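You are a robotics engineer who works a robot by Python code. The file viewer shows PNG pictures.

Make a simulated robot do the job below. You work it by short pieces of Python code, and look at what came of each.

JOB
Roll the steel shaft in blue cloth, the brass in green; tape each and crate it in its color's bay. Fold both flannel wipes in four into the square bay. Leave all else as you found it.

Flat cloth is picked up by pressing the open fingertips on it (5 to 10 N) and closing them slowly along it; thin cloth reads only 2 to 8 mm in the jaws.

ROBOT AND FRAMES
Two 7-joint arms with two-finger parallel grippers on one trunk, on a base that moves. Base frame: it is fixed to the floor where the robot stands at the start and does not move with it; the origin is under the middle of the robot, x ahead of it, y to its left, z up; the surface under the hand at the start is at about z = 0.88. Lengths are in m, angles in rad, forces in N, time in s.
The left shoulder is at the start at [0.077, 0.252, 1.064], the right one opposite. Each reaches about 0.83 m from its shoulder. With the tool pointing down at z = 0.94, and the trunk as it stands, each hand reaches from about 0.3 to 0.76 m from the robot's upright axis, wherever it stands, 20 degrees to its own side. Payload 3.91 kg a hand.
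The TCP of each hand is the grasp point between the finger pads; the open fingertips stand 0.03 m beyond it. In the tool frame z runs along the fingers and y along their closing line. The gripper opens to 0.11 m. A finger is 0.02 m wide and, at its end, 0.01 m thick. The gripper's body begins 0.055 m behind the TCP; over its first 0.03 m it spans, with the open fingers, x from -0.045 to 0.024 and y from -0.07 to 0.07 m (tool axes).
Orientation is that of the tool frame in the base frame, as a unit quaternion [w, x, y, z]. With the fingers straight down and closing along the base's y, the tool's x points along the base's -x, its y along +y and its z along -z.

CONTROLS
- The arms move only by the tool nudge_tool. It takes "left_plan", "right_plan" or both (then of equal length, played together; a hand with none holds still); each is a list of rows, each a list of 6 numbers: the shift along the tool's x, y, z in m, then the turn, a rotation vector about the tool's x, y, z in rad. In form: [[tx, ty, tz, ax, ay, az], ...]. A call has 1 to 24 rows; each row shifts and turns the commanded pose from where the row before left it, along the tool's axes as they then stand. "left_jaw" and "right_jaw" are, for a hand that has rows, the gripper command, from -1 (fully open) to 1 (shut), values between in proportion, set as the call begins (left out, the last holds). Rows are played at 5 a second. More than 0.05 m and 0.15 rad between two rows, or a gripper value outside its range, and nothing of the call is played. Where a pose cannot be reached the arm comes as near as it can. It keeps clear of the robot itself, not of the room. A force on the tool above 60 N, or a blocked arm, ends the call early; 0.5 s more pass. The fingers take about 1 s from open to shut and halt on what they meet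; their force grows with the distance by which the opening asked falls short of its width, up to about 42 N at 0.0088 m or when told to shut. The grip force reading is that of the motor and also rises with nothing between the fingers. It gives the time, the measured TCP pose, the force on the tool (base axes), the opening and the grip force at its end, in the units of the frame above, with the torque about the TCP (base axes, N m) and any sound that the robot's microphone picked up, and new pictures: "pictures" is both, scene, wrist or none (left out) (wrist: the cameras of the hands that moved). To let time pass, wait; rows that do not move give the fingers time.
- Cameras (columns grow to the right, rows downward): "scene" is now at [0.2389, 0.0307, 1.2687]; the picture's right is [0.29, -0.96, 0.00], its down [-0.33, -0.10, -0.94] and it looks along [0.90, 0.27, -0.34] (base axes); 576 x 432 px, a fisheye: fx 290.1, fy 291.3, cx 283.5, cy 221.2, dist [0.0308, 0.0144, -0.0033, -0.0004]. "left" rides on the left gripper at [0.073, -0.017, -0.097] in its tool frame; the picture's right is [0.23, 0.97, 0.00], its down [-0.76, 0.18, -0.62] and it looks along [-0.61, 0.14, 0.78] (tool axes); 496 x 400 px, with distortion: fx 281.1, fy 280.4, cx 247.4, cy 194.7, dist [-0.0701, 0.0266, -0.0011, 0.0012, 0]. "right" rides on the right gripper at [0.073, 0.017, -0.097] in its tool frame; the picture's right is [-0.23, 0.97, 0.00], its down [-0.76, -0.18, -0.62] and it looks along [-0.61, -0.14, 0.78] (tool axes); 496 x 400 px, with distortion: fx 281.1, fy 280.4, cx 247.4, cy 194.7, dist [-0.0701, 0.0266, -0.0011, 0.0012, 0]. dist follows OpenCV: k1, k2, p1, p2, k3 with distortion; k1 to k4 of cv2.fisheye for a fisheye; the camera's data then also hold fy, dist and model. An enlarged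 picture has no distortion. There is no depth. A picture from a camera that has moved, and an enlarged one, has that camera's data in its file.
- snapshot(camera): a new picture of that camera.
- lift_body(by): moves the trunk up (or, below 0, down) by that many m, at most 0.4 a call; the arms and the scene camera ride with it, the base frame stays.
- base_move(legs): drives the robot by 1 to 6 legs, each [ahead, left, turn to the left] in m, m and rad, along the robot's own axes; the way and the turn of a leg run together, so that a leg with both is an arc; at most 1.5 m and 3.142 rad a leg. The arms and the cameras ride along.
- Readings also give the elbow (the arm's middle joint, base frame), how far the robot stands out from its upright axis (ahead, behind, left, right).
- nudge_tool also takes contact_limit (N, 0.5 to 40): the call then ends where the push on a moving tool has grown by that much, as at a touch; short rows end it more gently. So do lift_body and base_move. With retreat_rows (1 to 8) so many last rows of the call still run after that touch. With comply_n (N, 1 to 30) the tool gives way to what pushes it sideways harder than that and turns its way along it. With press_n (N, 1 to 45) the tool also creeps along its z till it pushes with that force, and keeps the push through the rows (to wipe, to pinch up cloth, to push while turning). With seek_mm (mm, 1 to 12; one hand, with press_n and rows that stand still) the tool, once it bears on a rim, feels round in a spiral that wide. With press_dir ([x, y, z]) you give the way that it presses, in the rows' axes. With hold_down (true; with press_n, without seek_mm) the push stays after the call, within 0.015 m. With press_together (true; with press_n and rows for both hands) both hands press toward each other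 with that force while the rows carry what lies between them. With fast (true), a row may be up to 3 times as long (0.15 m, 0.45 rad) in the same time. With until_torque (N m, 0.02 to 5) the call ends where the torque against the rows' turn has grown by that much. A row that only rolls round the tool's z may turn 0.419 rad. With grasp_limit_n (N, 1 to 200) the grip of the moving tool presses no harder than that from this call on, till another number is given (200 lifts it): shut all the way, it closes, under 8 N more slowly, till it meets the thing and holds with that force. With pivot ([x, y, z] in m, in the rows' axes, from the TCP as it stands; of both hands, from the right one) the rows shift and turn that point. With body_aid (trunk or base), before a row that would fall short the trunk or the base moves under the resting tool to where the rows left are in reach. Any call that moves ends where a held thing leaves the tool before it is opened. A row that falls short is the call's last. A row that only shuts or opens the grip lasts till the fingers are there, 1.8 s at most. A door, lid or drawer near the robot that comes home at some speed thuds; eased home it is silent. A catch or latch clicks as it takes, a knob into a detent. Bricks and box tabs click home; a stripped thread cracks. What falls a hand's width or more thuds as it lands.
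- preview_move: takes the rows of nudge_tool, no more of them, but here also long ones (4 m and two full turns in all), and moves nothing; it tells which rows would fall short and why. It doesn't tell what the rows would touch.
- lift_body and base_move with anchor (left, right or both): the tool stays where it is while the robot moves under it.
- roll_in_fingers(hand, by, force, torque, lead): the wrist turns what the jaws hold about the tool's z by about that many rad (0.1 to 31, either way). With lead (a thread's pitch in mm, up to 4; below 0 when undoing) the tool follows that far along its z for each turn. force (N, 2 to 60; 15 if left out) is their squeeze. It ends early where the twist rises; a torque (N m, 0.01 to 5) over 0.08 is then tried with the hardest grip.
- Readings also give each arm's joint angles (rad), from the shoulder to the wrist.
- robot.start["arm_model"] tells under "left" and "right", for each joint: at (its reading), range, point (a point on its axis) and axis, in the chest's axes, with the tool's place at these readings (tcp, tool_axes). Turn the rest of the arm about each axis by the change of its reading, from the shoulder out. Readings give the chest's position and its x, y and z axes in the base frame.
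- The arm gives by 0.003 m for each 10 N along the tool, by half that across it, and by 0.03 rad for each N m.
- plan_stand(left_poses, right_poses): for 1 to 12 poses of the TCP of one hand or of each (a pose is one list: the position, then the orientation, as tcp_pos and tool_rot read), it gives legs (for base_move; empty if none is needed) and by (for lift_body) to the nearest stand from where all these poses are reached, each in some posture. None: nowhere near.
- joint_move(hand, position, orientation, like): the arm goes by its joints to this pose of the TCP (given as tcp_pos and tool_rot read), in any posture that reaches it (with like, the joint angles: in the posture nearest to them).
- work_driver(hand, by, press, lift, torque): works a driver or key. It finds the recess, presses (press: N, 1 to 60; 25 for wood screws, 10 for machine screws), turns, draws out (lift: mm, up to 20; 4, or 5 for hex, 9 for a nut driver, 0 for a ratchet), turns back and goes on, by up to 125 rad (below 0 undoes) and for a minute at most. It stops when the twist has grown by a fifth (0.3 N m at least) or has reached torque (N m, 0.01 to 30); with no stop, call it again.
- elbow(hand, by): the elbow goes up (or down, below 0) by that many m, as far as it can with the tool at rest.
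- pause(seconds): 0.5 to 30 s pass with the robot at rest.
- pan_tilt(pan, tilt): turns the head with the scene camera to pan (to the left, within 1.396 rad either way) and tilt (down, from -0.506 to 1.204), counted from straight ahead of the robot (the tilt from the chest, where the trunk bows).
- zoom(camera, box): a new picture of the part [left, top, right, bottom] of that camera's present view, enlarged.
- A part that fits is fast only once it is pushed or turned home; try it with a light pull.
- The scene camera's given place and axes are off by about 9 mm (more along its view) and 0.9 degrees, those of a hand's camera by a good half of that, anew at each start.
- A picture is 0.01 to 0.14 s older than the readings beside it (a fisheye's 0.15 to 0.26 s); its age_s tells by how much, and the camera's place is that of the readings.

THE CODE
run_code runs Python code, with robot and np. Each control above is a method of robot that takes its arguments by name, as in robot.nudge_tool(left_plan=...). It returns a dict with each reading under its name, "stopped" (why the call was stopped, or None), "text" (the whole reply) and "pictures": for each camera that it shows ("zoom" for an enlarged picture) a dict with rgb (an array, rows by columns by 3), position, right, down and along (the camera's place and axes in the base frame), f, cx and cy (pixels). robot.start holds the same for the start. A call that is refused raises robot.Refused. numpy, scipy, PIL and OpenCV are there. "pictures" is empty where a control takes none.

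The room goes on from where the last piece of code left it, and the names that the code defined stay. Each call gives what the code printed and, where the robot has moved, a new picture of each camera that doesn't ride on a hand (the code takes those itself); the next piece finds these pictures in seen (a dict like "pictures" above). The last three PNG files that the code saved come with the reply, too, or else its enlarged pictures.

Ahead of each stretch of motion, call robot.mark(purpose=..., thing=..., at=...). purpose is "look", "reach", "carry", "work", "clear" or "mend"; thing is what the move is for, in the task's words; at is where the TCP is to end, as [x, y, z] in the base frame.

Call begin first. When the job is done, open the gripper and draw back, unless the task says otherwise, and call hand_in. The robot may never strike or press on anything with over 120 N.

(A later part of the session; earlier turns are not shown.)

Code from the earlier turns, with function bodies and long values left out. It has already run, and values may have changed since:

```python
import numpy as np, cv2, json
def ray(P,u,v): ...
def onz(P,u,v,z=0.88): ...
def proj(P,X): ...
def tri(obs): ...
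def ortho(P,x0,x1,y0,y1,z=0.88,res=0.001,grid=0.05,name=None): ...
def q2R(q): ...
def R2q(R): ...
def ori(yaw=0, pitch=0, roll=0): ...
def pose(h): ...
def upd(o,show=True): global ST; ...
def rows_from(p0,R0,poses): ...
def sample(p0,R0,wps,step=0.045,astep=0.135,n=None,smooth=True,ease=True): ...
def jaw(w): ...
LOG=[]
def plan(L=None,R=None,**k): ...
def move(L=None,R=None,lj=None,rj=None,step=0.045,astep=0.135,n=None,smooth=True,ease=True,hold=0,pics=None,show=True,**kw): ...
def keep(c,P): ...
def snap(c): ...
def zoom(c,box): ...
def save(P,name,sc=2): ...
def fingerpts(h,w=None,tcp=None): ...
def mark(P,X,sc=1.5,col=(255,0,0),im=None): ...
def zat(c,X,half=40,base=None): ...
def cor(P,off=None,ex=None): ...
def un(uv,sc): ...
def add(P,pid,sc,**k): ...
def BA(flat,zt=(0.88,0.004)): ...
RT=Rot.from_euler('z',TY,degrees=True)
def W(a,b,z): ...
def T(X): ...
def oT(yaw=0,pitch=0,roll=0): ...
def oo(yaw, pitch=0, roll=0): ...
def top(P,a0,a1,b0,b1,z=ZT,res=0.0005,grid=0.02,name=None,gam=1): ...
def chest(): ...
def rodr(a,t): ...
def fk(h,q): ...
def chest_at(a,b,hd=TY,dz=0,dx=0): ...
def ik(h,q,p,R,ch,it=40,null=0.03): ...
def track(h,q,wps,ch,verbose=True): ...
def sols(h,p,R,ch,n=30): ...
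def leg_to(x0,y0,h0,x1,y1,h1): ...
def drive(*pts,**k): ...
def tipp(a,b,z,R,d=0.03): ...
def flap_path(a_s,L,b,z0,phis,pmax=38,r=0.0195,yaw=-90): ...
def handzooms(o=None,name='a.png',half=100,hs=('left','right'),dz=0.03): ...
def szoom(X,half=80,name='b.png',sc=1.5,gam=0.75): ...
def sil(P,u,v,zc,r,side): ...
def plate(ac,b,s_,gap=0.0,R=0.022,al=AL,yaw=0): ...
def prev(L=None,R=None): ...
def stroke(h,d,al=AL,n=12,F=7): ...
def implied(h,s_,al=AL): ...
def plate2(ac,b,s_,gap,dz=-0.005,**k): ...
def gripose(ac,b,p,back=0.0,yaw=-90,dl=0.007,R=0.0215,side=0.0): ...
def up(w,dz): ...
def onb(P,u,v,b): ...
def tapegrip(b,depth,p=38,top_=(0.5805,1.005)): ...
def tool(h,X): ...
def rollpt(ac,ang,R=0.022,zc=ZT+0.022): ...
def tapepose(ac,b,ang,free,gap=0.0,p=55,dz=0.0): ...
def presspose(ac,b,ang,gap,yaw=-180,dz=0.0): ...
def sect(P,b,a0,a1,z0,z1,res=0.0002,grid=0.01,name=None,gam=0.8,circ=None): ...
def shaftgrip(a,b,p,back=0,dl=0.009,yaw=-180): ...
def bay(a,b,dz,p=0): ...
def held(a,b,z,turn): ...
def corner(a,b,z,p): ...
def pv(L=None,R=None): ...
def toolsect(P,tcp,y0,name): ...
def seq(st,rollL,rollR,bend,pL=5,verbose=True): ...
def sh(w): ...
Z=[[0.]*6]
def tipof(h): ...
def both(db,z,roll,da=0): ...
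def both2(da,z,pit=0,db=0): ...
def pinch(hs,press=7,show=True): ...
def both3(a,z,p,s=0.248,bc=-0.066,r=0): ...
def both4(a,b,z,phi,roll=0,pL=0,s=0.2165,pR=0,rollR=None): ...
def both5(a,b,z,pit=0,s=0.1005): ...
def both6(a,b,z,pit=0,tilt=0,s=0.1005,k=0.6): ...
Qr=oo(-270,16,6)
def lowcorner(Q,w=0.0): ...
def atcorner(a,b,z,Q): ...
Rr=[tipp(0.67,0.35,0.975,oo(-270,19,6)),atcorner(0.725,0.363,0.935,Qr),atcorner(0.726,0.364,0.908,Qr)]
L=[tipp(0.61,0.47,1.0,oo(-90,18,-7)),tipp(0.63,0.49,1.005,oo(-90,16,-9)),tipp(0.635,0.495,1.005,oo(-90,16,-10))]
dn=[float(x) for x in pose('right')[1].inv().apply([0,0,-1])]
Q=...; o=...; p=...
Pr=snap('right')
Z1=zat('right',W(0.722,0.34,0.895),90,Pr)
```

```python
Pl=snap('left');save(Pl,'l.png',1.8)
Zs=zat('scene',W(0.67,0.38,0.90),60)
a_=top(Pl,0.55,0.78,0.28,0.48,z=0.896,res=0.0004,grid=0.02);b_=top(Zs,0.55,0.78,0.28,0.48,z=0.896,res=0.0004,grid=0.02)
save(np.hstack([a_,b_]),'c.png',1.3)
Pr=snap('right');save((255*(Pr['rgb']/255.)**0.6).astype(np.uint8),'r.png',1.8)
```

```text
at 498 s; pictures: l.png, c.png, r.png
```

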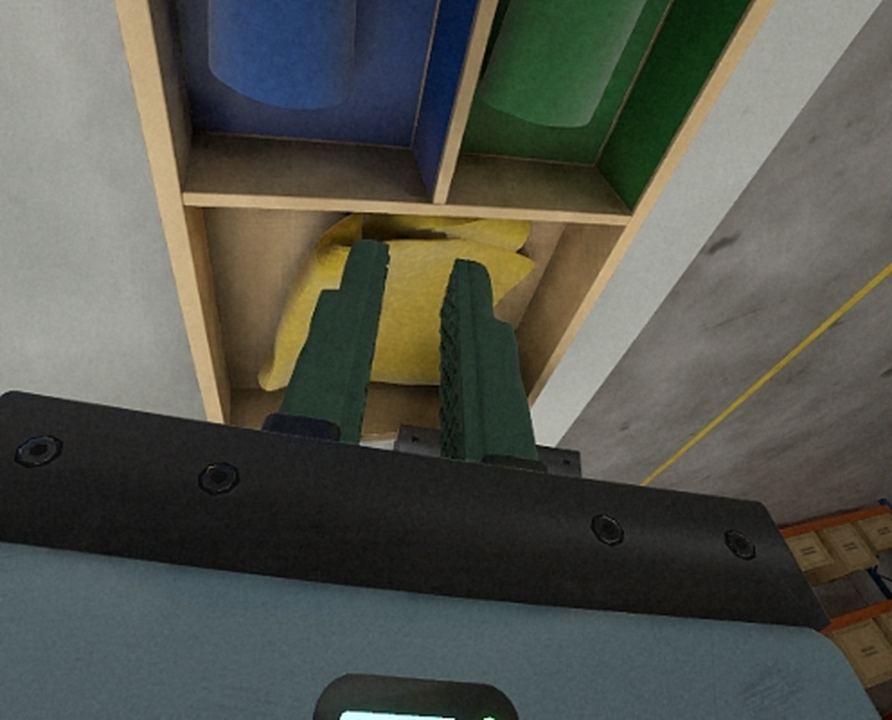

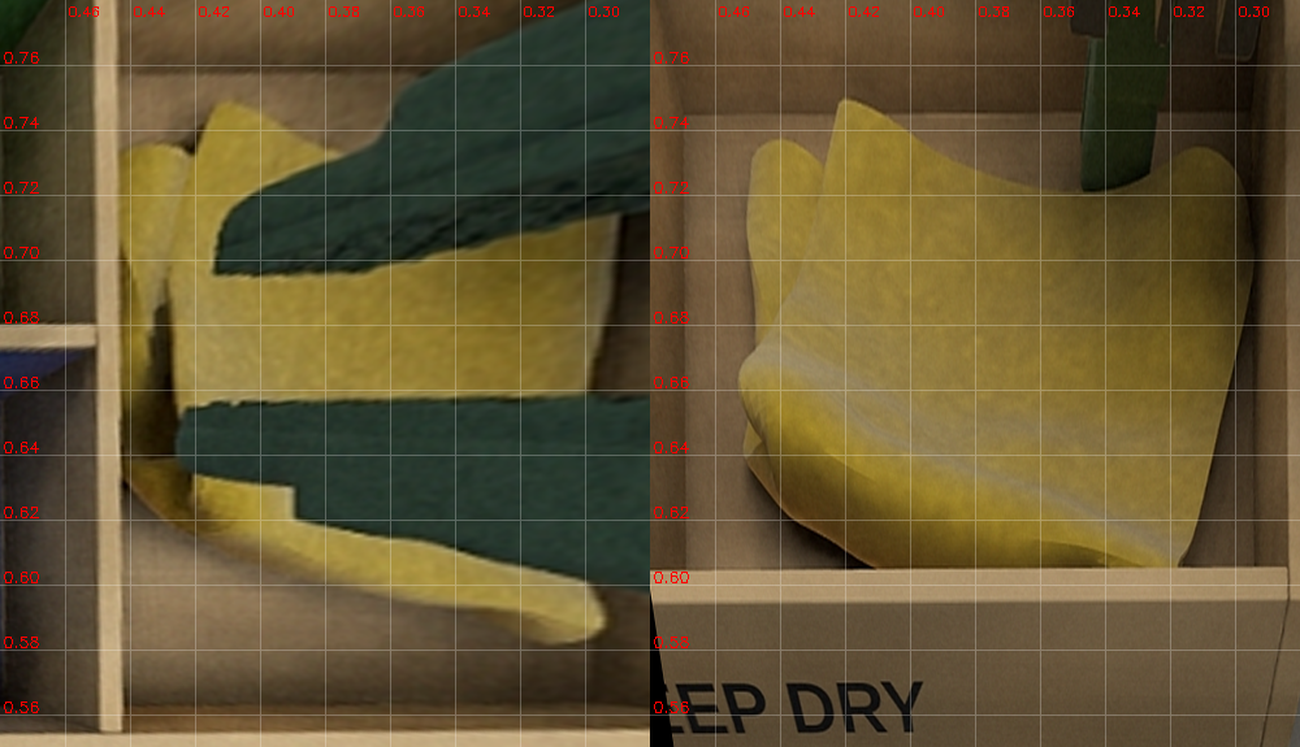

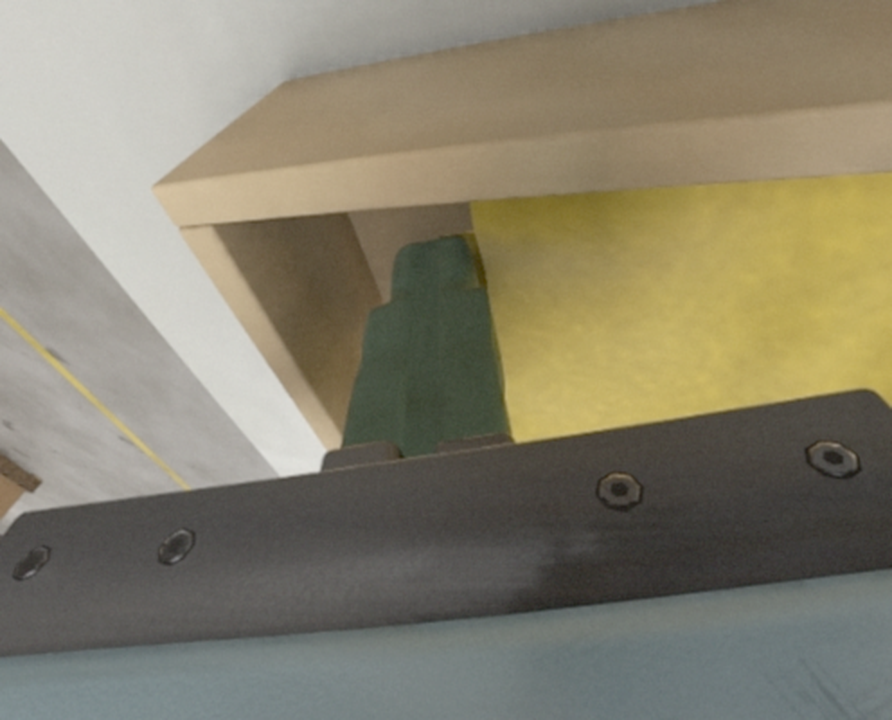

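```python
Ql=oo(-90,20,-16)
L=[tipp(0.69,0.455,0.985,oo(-90,19,-14)),atcorner(0.733,0.418,0.94,Ql),atcorner(0.735,0.411,0.912,Ql)]
if prev(L+[atcorner(0.736,0.41,0.891,Ql),atcorner(0.716,0.44,0.891,Ql)],None):
    robot.mark(purpose='mend',thing='yellow flannel wipe',at=list(map(float,L[-1][0])))
    o=move(L=L,lj=1,step=0.02,pics='wrist')
    Pl=o['pictures']['left']
    Z2=zat('left',W(0.735,0.41,0.895),70,Pl)
    top(Z2,0.69,0.77,0.37,0.47,z=0.894,res=0.00015,grid=0.01,gam=0.8,name='c.png');save((255*(Z2['rgb']/255.)**0.7).astype(np.uint8),'a.png',1.5)
    p,Q=pose('left');print(T(p+lowcorner(Q)))
```

```text
every row is in reach
t 500.8 stop: None
  left [0.6905 0.4785 0.9441] z [ 0.35 -0.24 -0.91] y [0.94 0.09 0.34] F [0.1, 0.3, 0.1] w 0.0 g 32.4
  right [0.6916 0.404  0.9213] z [ 0.26  0.13 -0.96] y [-0.96 -0.1  -0.27] F [-0.5, -0.4, 2.7] w 0.0 g 32.5
  > left joints allow a turn about the tool's z of: [2.094, -2.443]
[0.7358 0.4106 0.9118]
at 501 s; pictures: scene, c.png, a.png
```

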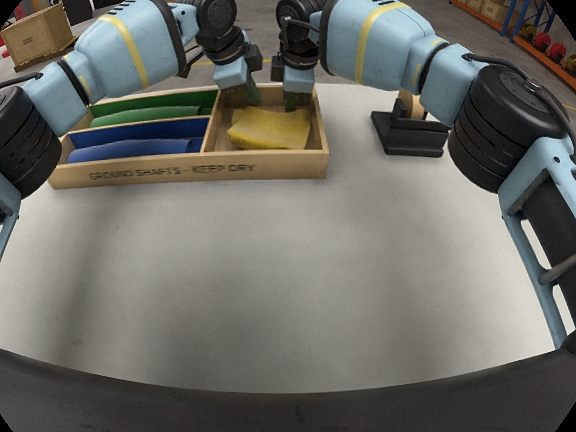

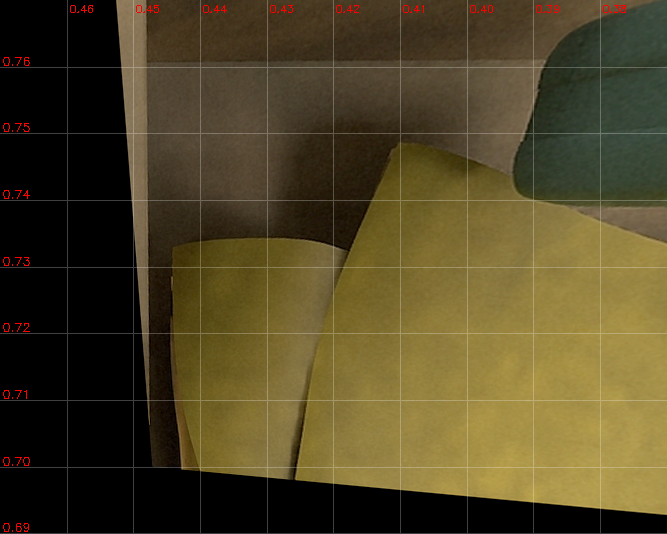

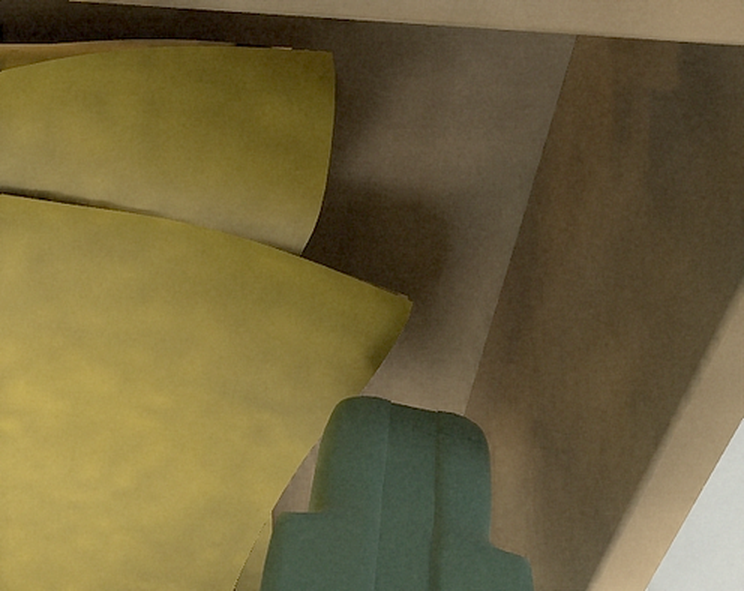

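```python
o=move(L=[atcorner(0.7355,0.411,0.894,Ql)],step=0.008,contact_limit=4,show=False)
dnl=[float(x) for x in pose('left')[1].inv().apply([0,0,-1])]
o=upd(robot.nudge_tool(left_plan=Z*6,press_n=2.5,press_dir=dnl))
p,Q=pose('left');print(T(p+lowcorner(Q)))
if o['left_wrist_force'][2]>1.2:
    d=Q.inv().apply(RT.apply([-0.012/7,0.028/7,0]))
    o=upd(robot.nudge_tool(left_plan=[[*map(float,d),0,0,0]]*7,press_n=2.5,press_dir=dnl,pictures='wrist'))
    p,Q=pose('left');print(T(p+lowcorner(Q)))
Pr=snap('right');Pl=snap('left')
save((255*(np.hstack([Pl['rgb'],Pr['rgb']])/255.)**0.7).astype(np.uint8),'a.png',1.5)
szoom(W(0.69,0.38,0.90),55,'b.png',1.3,0.9)
```

```text
t 503.8 stop: None
  left [0.6891 0.4785 0.9287] z [ 0.35 -0.25 -0.9 ] y [0.94 0.09 0.34] F [0.6, -0.2, 2.1] w 0.0 g 32.2
  right [0.6913 0.4039 0.9216] z [ 0.26  0.13 -0.96] y [-0.96 -0.1  -0.27] F [-0.2, -0.1, 0.2] w 0.0 g 32.8
  > left joints allow a turn about the tool's z of: [2.094, -2.618]
[0.7344 0.4105 0.8964]
t 505.6 stop: None
  left [0.6745 0.5053 0.9288] z [ 0.35 -0.25 -0.9 ] y [0.93 0.09 0.34] F [0.4, -0.6, 2.8] w 0.0 g 32.3
  right [0.6913 0.404  0.9215] z [ 0.26  0.13 -0.96] y [-0.96 -0.1  -0.27] F [-0.1, -0.2, -0.2] w 0.0 g 32.7
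  > left joints allow a turn about the tool's z of: [2.094, -3.84]
[0.7226 0.4385 0.8965]
at 506 s; pictures: scene, a.png, b.png
```

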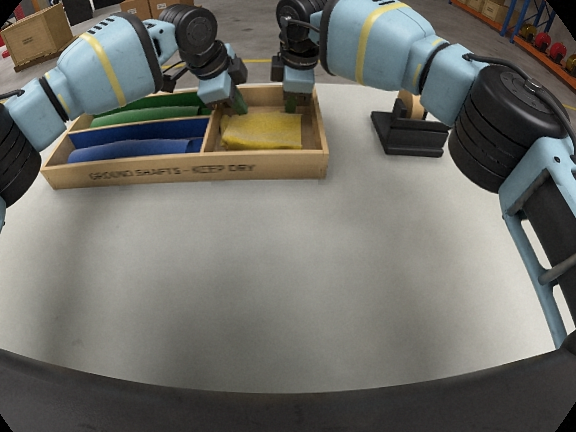

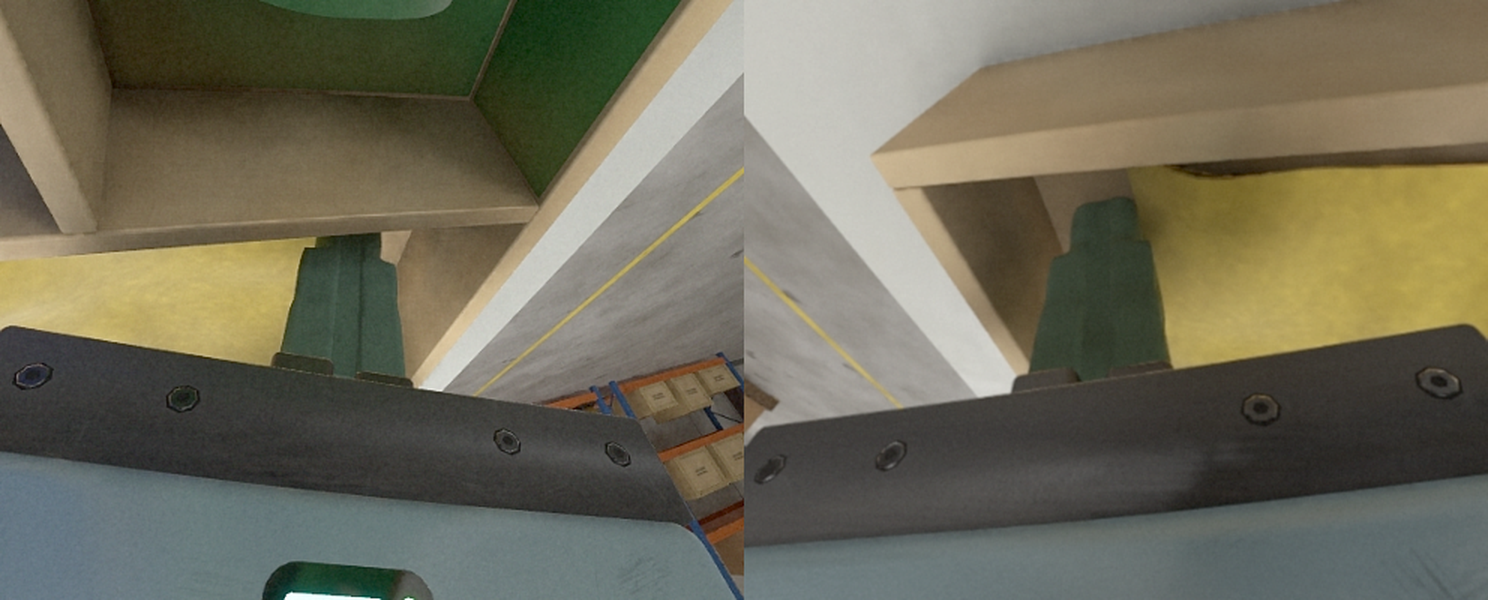

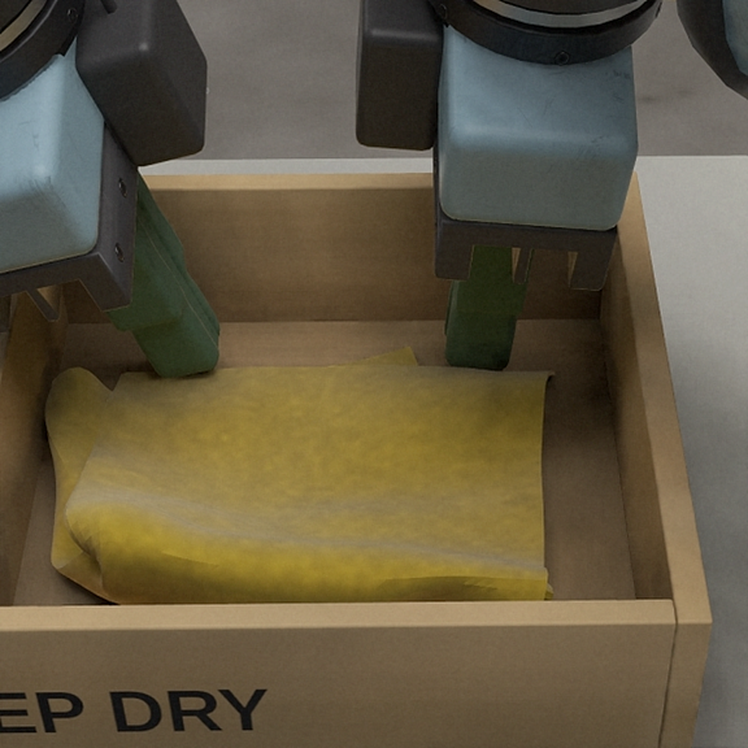

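```python
o=upd(robot.nudge_tool(left_plan=Z*2,press_n=2,press_dir=dnl,hold_down=True))
Rr=[atcorner(0.729,0.332,0.90,Qr),atcorner(0.731,0.345,0.906,Qr),atcorner(0.729,0.357,0.903,Qr)]
if prev(None,Rr+[atcorner(0.728,0.358,0.889,Qr)]):
    robot.mark(purpose='mend',thing='yellow flannel wipe',at=list(map(float,Rr[-1][0])))
    o=move(R=Rr,step=0.01,contact_limit=5,pics='wrist')
    Pr=o['pictures']['right'];Z1=zat('right',W(0.726,0.35,0.89),70,Pr)
    top(Z1,0.69,0.76,0.30,0.40,z=0.8895,res=0.00015,grid=0.01,gam=0.7,name='c.png');save((255*(Z1['rgb']/255.)**0.7).astype(np.uint8),'a.png',1.5)
    p,Q=pose('right');print(T(p+lowcorner(Q)))
```

```text
t 506.3 stop: None
  left [0.6744 0.5053 0.929 ] z [ 0.35 -0.25 -0.9 ] y [0.94 0.09 0.34] F [0.5, -0.3, 1.8] w 0.0 g 32.5
  right [0.6914 0.4039 0.9214] z [ 0.26  0.13 -0.96] y [-0.96 -0.1  -0.27] F [-0.3, -0.3, -0.2] w 0.0 g 32.9
  > left joints allow a turn about the tool's z of: [2.094, -3.84]
every row is in reach
t 508.2 stop: None
  left [0.6745 0.5052 0.9291] z [ 0.35 -0.25 -0.9 ] y [0.94 0.09 0.34] F [0.3, -0.2, 1.5] w 0.0 g 32.9
  right [0.6912 0.4315 0.9344] z [ 0.26  0.13 -0.96] y [-0.96 -0.1  -0.27] F [-0.3, 0.1, -0.3] w 0.0 g 32.4
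  > right joints allow a turn about the tool's z of: [0.698, -5.236]
[0.7297 0.3575 0.9025]
at 508 s; pictures: scene, c.png, a.png
```

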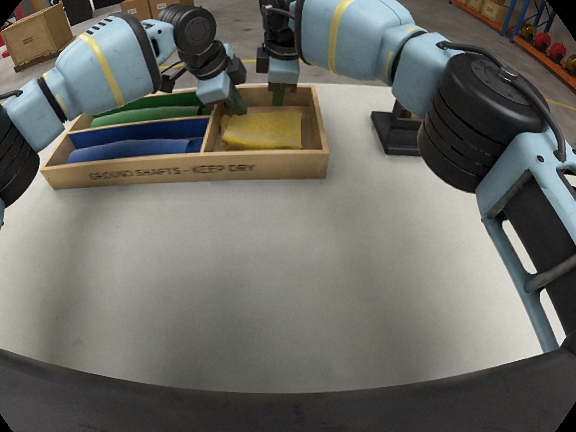

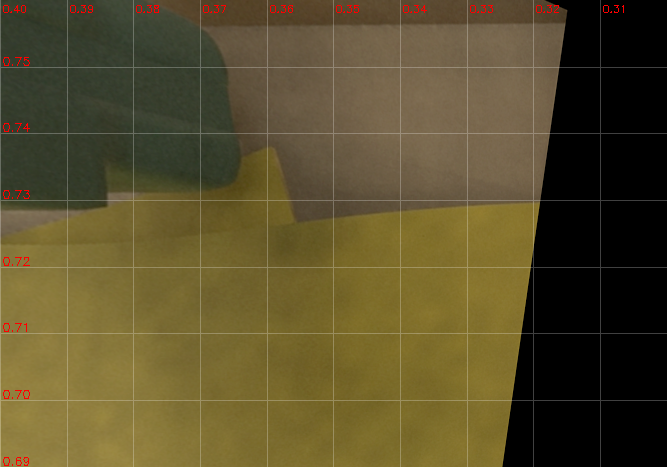

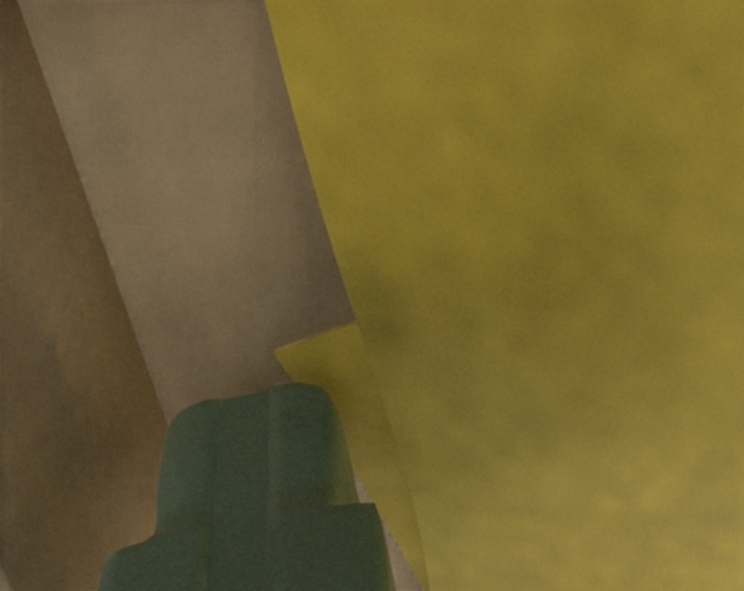

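```python
o=move(R=[atcorner(0.7295,0.360,0.892,Qr)],step=0.006,contact_limit=4,show=False)
dn=[float(x) for x in pose('right')[1].inv().apply([0,0,-1])]
o=upd(robot.nudge_tool(right_plan=Z*4,press_n=7,press_dir=dn))
p,Q=pose('right');print(T(p+lowcorner(Q)))
if o['right_wrist_force'][2]>4:
    d=Q.inv().apply(RT.apply([0.0/8,-0.032/8,0]))
    o=upd(robot.nudge_tool(right_plan=[[*map(float,d),0,0,0]]*8,press_n=7,press_dir=dn,pictures='wrist'))
    p,Q=pose('right');print(T(p+lowcorner(Q)))
Pr=snap('right');Pl=snap('left')
save((255*(np.hstack([Pl['rgb'],Pr['rgb']])/255.)**0.7).astype(np.uint8),'a.png',1.5)
szoom(W(0.69,0.38,0.90),55,'b.png',1.3,0.9)
```

```text
t 510.1 stop: None
  left [0.6744 0.5053 0.929 ] z [ 0.35 -0.25 -0.9 ] y [0.94 0.09 0.34] F [0.0, -0.5, 1.8] w 0.0 g 32.0
  right [0.6904 0.4336 0.9204] z [ 0.26  0.13 -0.96] y [-0.96 -0.09 -0.28] F [0.4, 0.3, 7.0] w 0.0 g 32.2
  > right joints allow a turn about the tool's z of: [0.698, -5.236]
[0.7291 0.3596 0.8885]
t 512.2 stop: None
  left [0.6748 0.5058 0.9281] z [ 0.35 -0.25 -0.9 ] y [0.94 0.09 0.34] F [0.1, -0.2, 1.1] w 0.0 g 32.5
  right [0.6928 0.4027 0.9209] z [ 0.27  0.13 -0.95] y [-0.96 -0.09 -0.28] F [-0.9, 1.3, 6.4] w 0.0 g 32.5
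  > right joints allow a turn about the tool's z of: [0.698, -5.236]
[0.7287 0.3286 0.889 ]
at 512 s; pictures: scene, a.png, b.png
```

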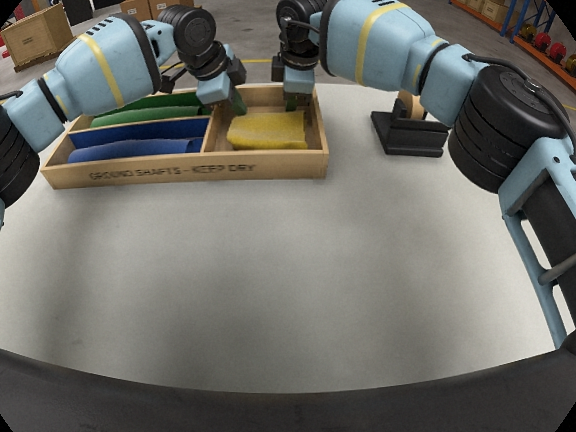

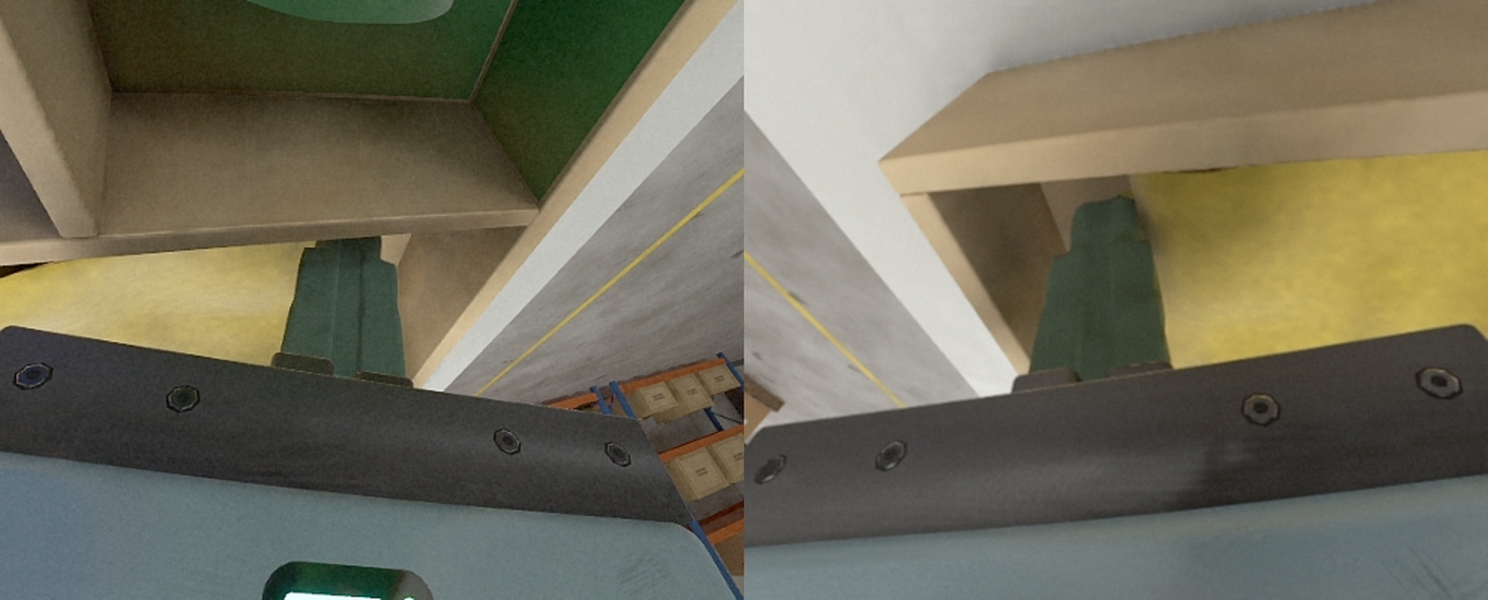

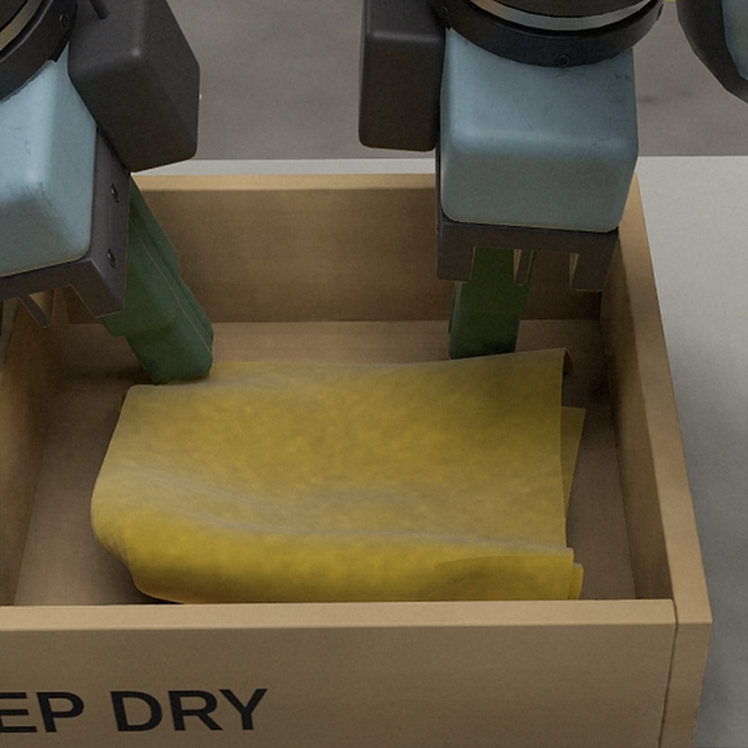

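```python
pl,Ql_=pose('left');pr,Qr_=pose('right')
L=[(pl+[0,0,0.02],Ql_),(pl+RT.apply([-0.012,0.01,0.055]),Ql_),tipp(0.66,0.47,1.0,oo(-90,18,-8))]
Rr=[(pr+RT.apply([0.001,0,0.02]),Qr_),(pr+RT.apply([-0.008,0,0.06]),Qr_),tipp(0.66,0.335,1.0,oo(-270,18,4))]
robot.mark(purpose='clear',thing='yellow flannel wipe',at=list(map(float,L[-1][0])))
o=move(L=L,R=Rr,step=0.025,pics='wrist')
Pl,Pr=o['pictures']['left'],o['pictures']['right']
Z1=zat('right',W(0.66,0.35,0.895),120,Pr)
top(Z1,0.56,0.77,0.28,0.42,z=0.893,res=0.00025,grid=0.02,gam=0.8,name='c.png')
save((255*(np.hstack([Pl['rgb'],Pr['rgb']])/255.)**0.9).astype(np.uint8),'a.png',1.5)
szoom(W(0.67,0.38,0.90),55,'b.png',1.3,0.9)
```

```text
t 514.2 stop: None
  left [0.6019 0.5352 1.0276] z [ 0.32 -0.11 -0.94] y [0.95 0.09 0.31] F [0.0, 0.0, 0.0] w 0.0 g 32.4
  right [0.6168 0.3932 1.0247] z [ 0.3   0.1  -0.95] y [-0.95 -0.09 -0.31] F [-0.5, 0.0, 0.0] w 0.0 g 32.3
  > left joints allow a turn about the tool's z of: [2.269, -3.665]
  > right joints allow a turn about the tool's z of: [0.349, -5.411]
at 514 s; pictures: scene, c.png, a.png, b.png
```

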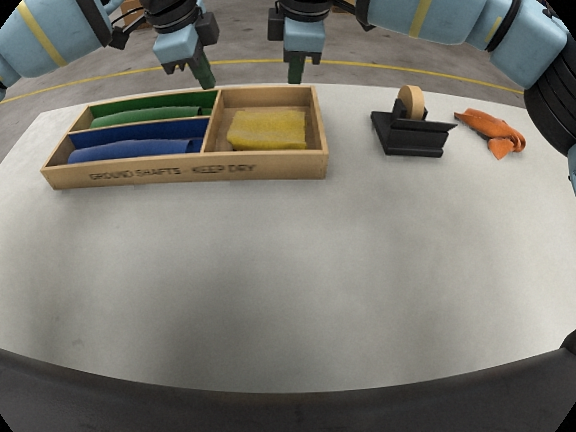

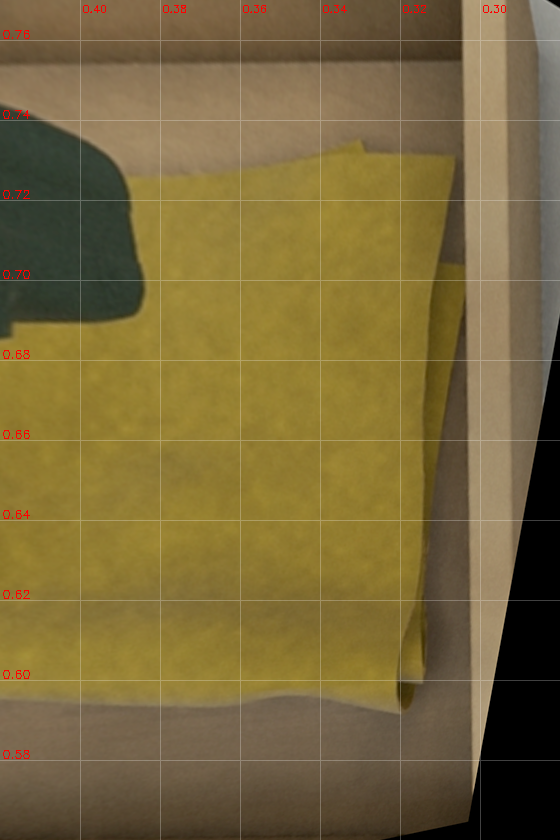

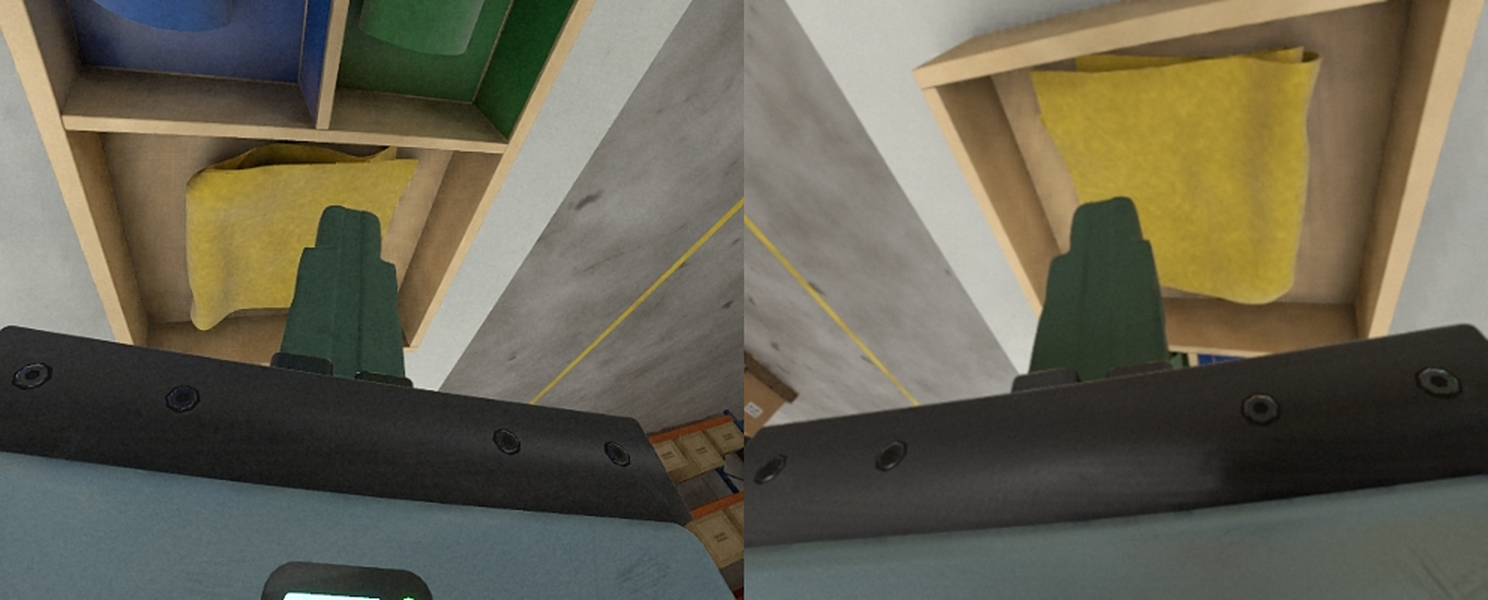

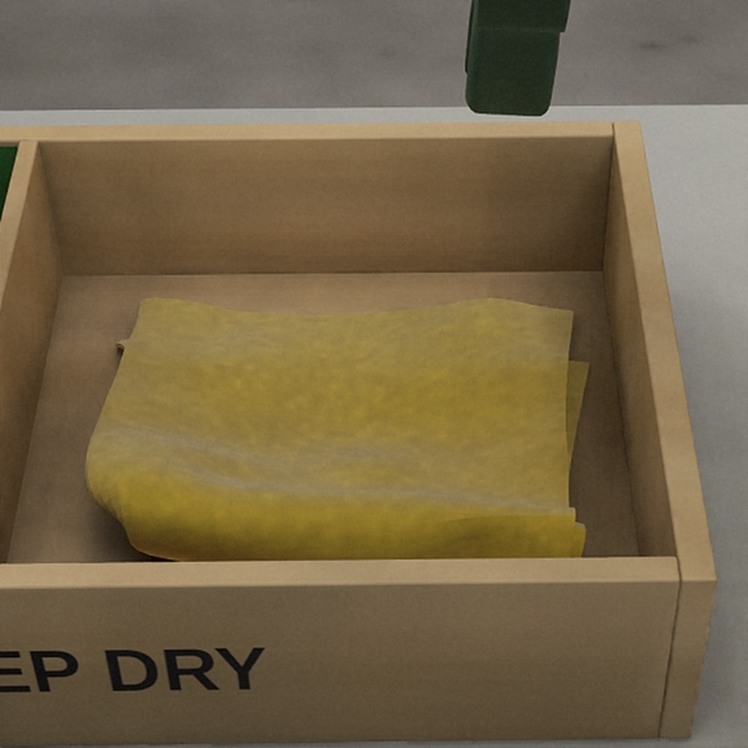

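```python
Xo=W(0.70,-0.13,0.895);c=[]
for i,P in enumerate(LOG):
    if i<315: continue
    u,v=proj(P,Xo);H,Wd=P['rgb'].shape[:2]
    d=Xo-np.array(P['position'])
    if np.dot(d,P['along'])<=0: continue
    if 20<u<Wd-20 and 20<v<H-20:
        pa=P['rgb'][int(v)-15:int(v)+15,int(u)-15:int(u)+15].astype(int)
        fr=((pa[...,0]-pa[...,1]>45)&(pa[...,1]-pa[...,2]>10)).mean()
        if fr>0.3: c.append((i,P['cam'],round(P['f']/np.linalg.norm(d)),round(fr,2),T(P['position']).round(2)))
for x in c: print(x)
Zs=szoom(Xo,36,'b.png',1.6,0.9)
```

```text
(315, 'scene', 421, np.float64(0.89), array([ 0.09, -0.07,  1.21]))
(316, 'scene', 421, np.float64(0.89), array([ 0.09, -0.07,  1.21]))
(334, 'left', 668, np.float64(0.7), array([0.39, 0.11, 1.04]))
(338, 'left', 668, np.float64(0.65), array([0.39, 0.11, 1.04]))
(354, 'left', 673, np.float64(0.67), array([0.39, 0.11, 1.04]))
(358, 'left', 592, np.float64(0.72), array([0.39, 0.11, 1.16]))
(359, 'scene', 422, np.float64(0.83), array([ 0.09, -0.06,  1.21]))
(360, 'scene', 1012, np.float64(0.76), array([ 0.09, -0.06,  1.21]))
(361, 'left', 593, np.float64(0.71), array([0.39, 0.11, 1.16]))
(365, 'scene', 422, np.float64(0.84), array([ 0.09, -0.06,  1.21]))
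(387, 'left', 899, np.float64(0.98), array([0.55, 0.08, 1.07]))
(388, 'scene', 421, np.float64(0.86), array([ 0.09, -0.06,  1.21]))
(389, 'scene', 1352, np.float64(0.8), array([ 0.09, -0.06,  1.21]))
(396, 'left', 897, np.float64(0.97), array([0.55, 0.08, 1.07]))
(410, 'left', 525, np.float64(0.69), array([0.25, 0.13, 1.02]))
(411, 'scene', 421, np.float64(0.88), array([ 0.09, -0.06,  1.21]))
(412, 'scene', 830, np.float64(0.84), array([ 0.09, -0.06,  1.21]))
(414, 'left', 653, np.float64(0.65), array([0.38, 0.11, 1.05]))
(415, 'scene', 420, np.float64(0.68), array([ 0.09, -0.06,  1.21]))
(416, 'scene', 830, np.float64(0.8), array([ 0.09, -0.06,  1.21]))
(430, 'left', 682, np.float64(0.67), array([0.39, 0.1 , 1.04]))
(439, 'left', 678, np.float64(0.56), array([0.39, 0.12, 1.01]))
(446, 'right', 699, np.float64(0.89), array([ 0.42, -0.19,  1.17]))
(447, 'left', 616, np.float64(0.78), array([0.41, 0.09, 1.18]))
(448, 'scene', 421, np.float64(0.38), array([ 0.09, -0.06,  1.21]))
(449, 'scene', 1053, np.float64(0.37), array([ 0.09, -0.06,  1.21]))
(452, 'scene', 421, np.float64(0.38), array([ 0.09, -0.06,  1.21]))
(453, 'scene', 2144, np.float64(0.43), array([ 0.09, -0.06,  1.21]))
(455, 'left', 571, np.float64(0.83), array([0.42, 0.05, 1.26]))
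(456, 'scene', 421, np.float64(0.83), array([ 0.09, -0.06,  1.21]))
(457, 'scene', 1015, np.float64(0.72), array([ 0.09, -0.06,  1.21]))
(458, 'scene', 386, np.float64(0.8), array([0.23, 0.37, 1.21]))
(459, 'scene', 386, np.float64(0.8), array([0.23, 0.37, 1.21]))
(462, 'scene', 386, np.float64(0.8), array([0.23, 0.37, 1.21]))
(466, 'scene', 386, np.float64(0.8), array([0.23, 0.37, 1.21]))
(470, 'scene', 386, np.float64(0.65), array([0.23, 0.37, 1.21]))
(476, 'scene', 385, np.float64(0.74), array([0.23, 0.37, 1.21]))
(482, 'scene', 385, np.float64(0.82), array([0.23, 0.37, 1.21]))
(486, 'scene', 385, np.float64(0.8), array([0.23, 0.37, 1.21]))
(519, 'scene', 385, np.float64(0.82), array([0.23, 0.37, 1.21]))
at 514 s; pictures: b.png
```

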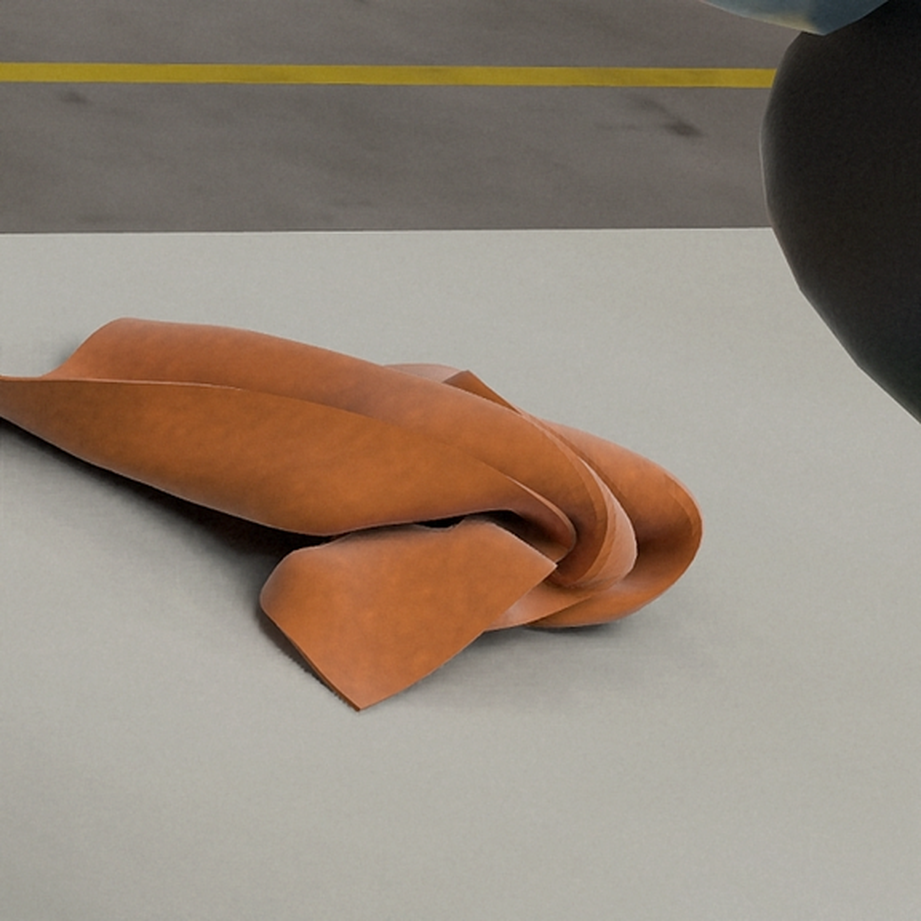

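```python
ims=[top(LOG[i],0.60,0.86,-0.26,-0.02,z=0.895,res=0.0004,grid=0.02,gam=0.9) for i in (387,446,389)]
save(np.hstack(ims),'a.png',0.85)
def crop(i,half,sc):
    P=LOG[i];u,v=proj(P,Xo);H,Wd=P['rgb'].shape[:2];l=int(np.clip(u-half,0,Wd-2*half));t=int(np.clip(v-half,0,H-2*half))
    return cv2.resize(P['rgb'][t:t+2*half,l:l+2*half],(700,700),interpolation=cv2.INTER_CUBIC)
save(np.hstack([crop(389,140,1),crop(457,110,1)]),'b.png',1)
cands=[i for i in range(400,410) if LOG[i]['cam']=='right'];print(cands,[T(LOG[i]['position']).round(2) for i in cands])
save(np.hstack([top(LOG[i],0.60,0.86,-0.26,-0.02,z=0.895,res=0.0004,grid=0.02,gam=0.9) for i in cands[-2:]]),'c.png',1)
```

```text
[401, 402, 405, 409] [array([ 0.5 , -0.12,  1.01]), array([ 0.5 , -0.12,  1.01]), array([ 0.49, -0.12,  1.26]), array([ 0.28, -0.12,  1.03])]
at 514 s; pictures: a.png, b.png, c.png
```

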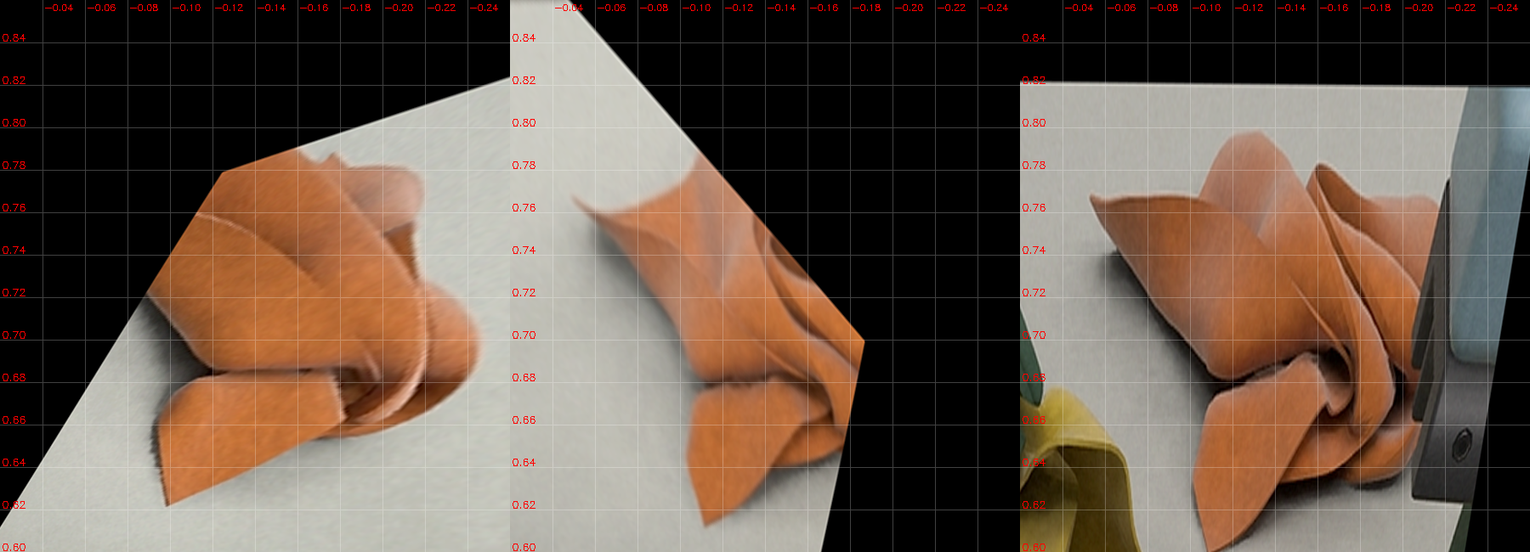

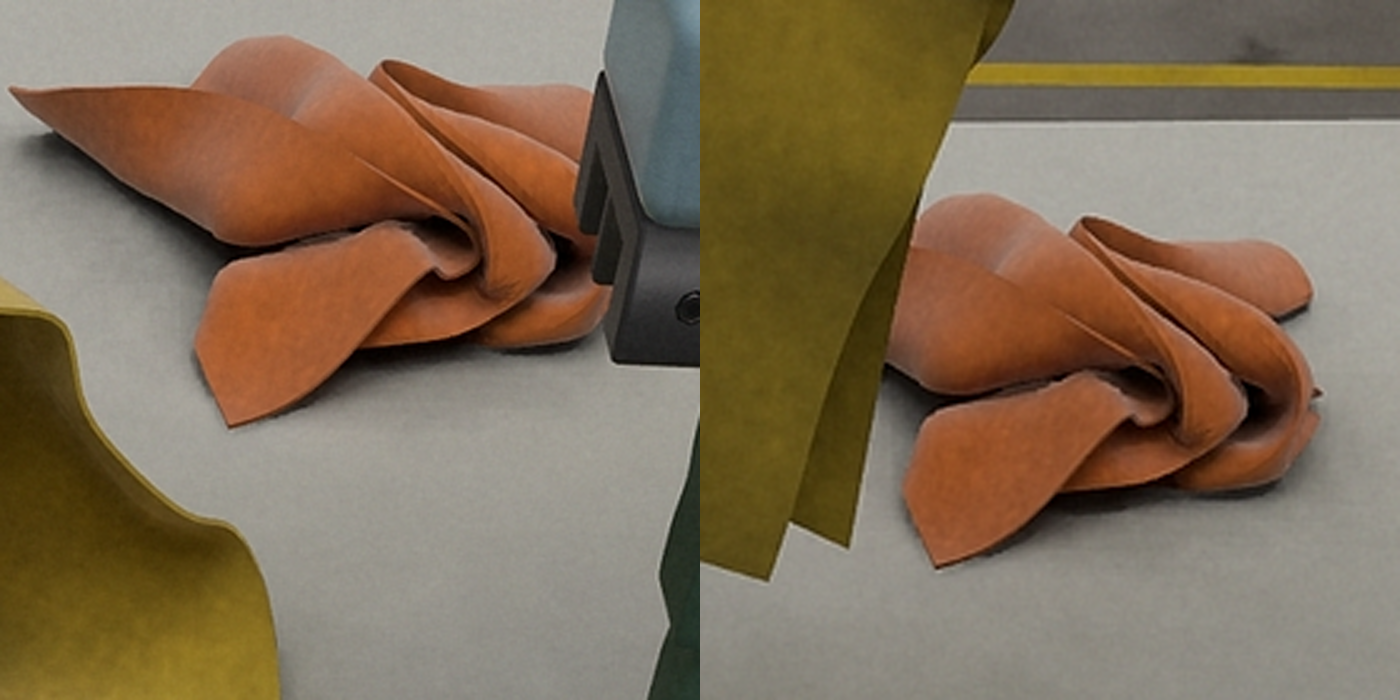

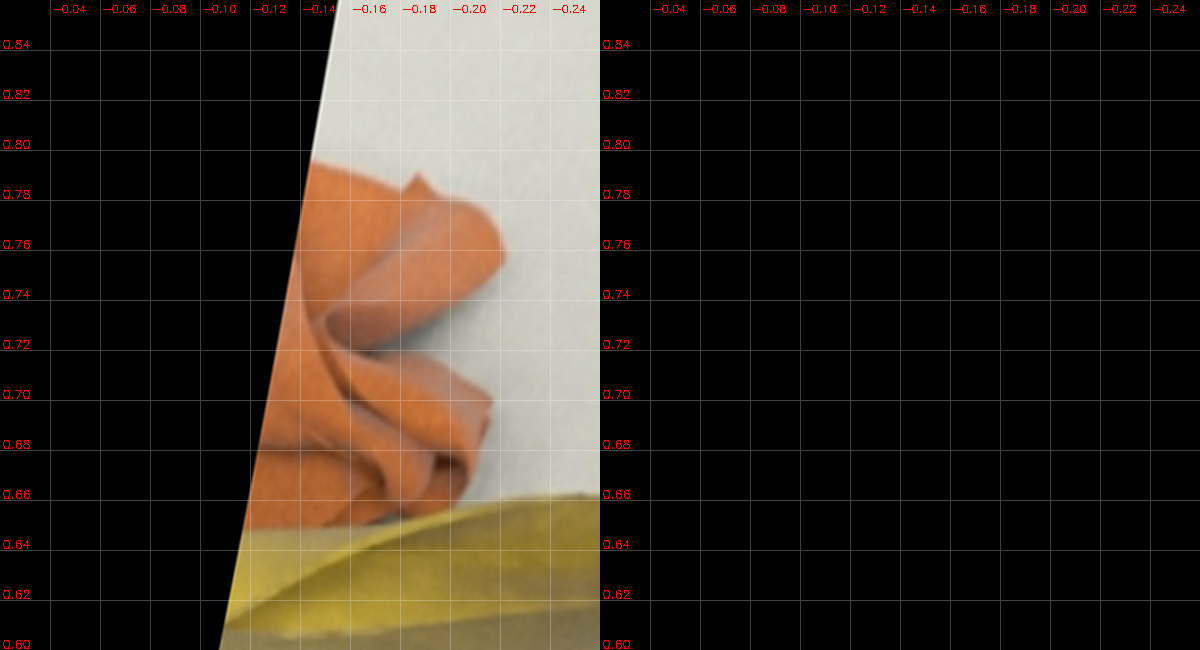

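```python
L=[tipp(0.62,0.50,1.04,oo(-100,15,-6)),tipp(0.57,0.55,1.055,oo(-115,12,-4))]
Rr=[tipp(0.63,0.325,1.04,oo(-240,15,4)),tipp(0.595,0.31,1.055,oo(-200,12,4))]
if prev(L,Rr):
    robot.mark(purpose='reach',thing='orange flannel wipe',at=list(map(float,W(0.648,-0.122,0.912))))
    o=move(L=L,R=Rr,lj=jaw(0.04),rj=jaw(0.038),show=False)
    o=drive((-0.002,-0.068))
    print(tipof('left'),tipof('right'))
    Zs=szoom(W(0.70,-0.13,0.895),55,'b.png',1.5,0.9)
    Pl,Pr=snap('left'),snap('right')
    save((255*(np.hstack([Pl['rgb'],Pr['rgb']])/255.)**0.9).astype(np.uint8),'a.png',1.5)
```

```text
every row is in reach
t 521.4 stop: None
  left [0.5326 0.1755 1.0835] z [ 0.21 -0.04 -0.98] y [ 0.93 -0.31  0.22] F [-0.1, 0.1, 0.1] w 0.04 g 0.0
  right [ 0.587  -0.0626  1.0847] z [ 0.2   0.09 -0.98] y [-0.21 -0.97 -0.14] F [-0.3, -0.2, -0.3] w 0.0381 g 0.0
base [ 0.0035 -0.0729  0.    ] 6.41712730546522
[0.5532 0.1217 1.0542] [ 0.5844 -0.1163  1.0554]
at 521 s; pictures: scene, b.png, a.png
```

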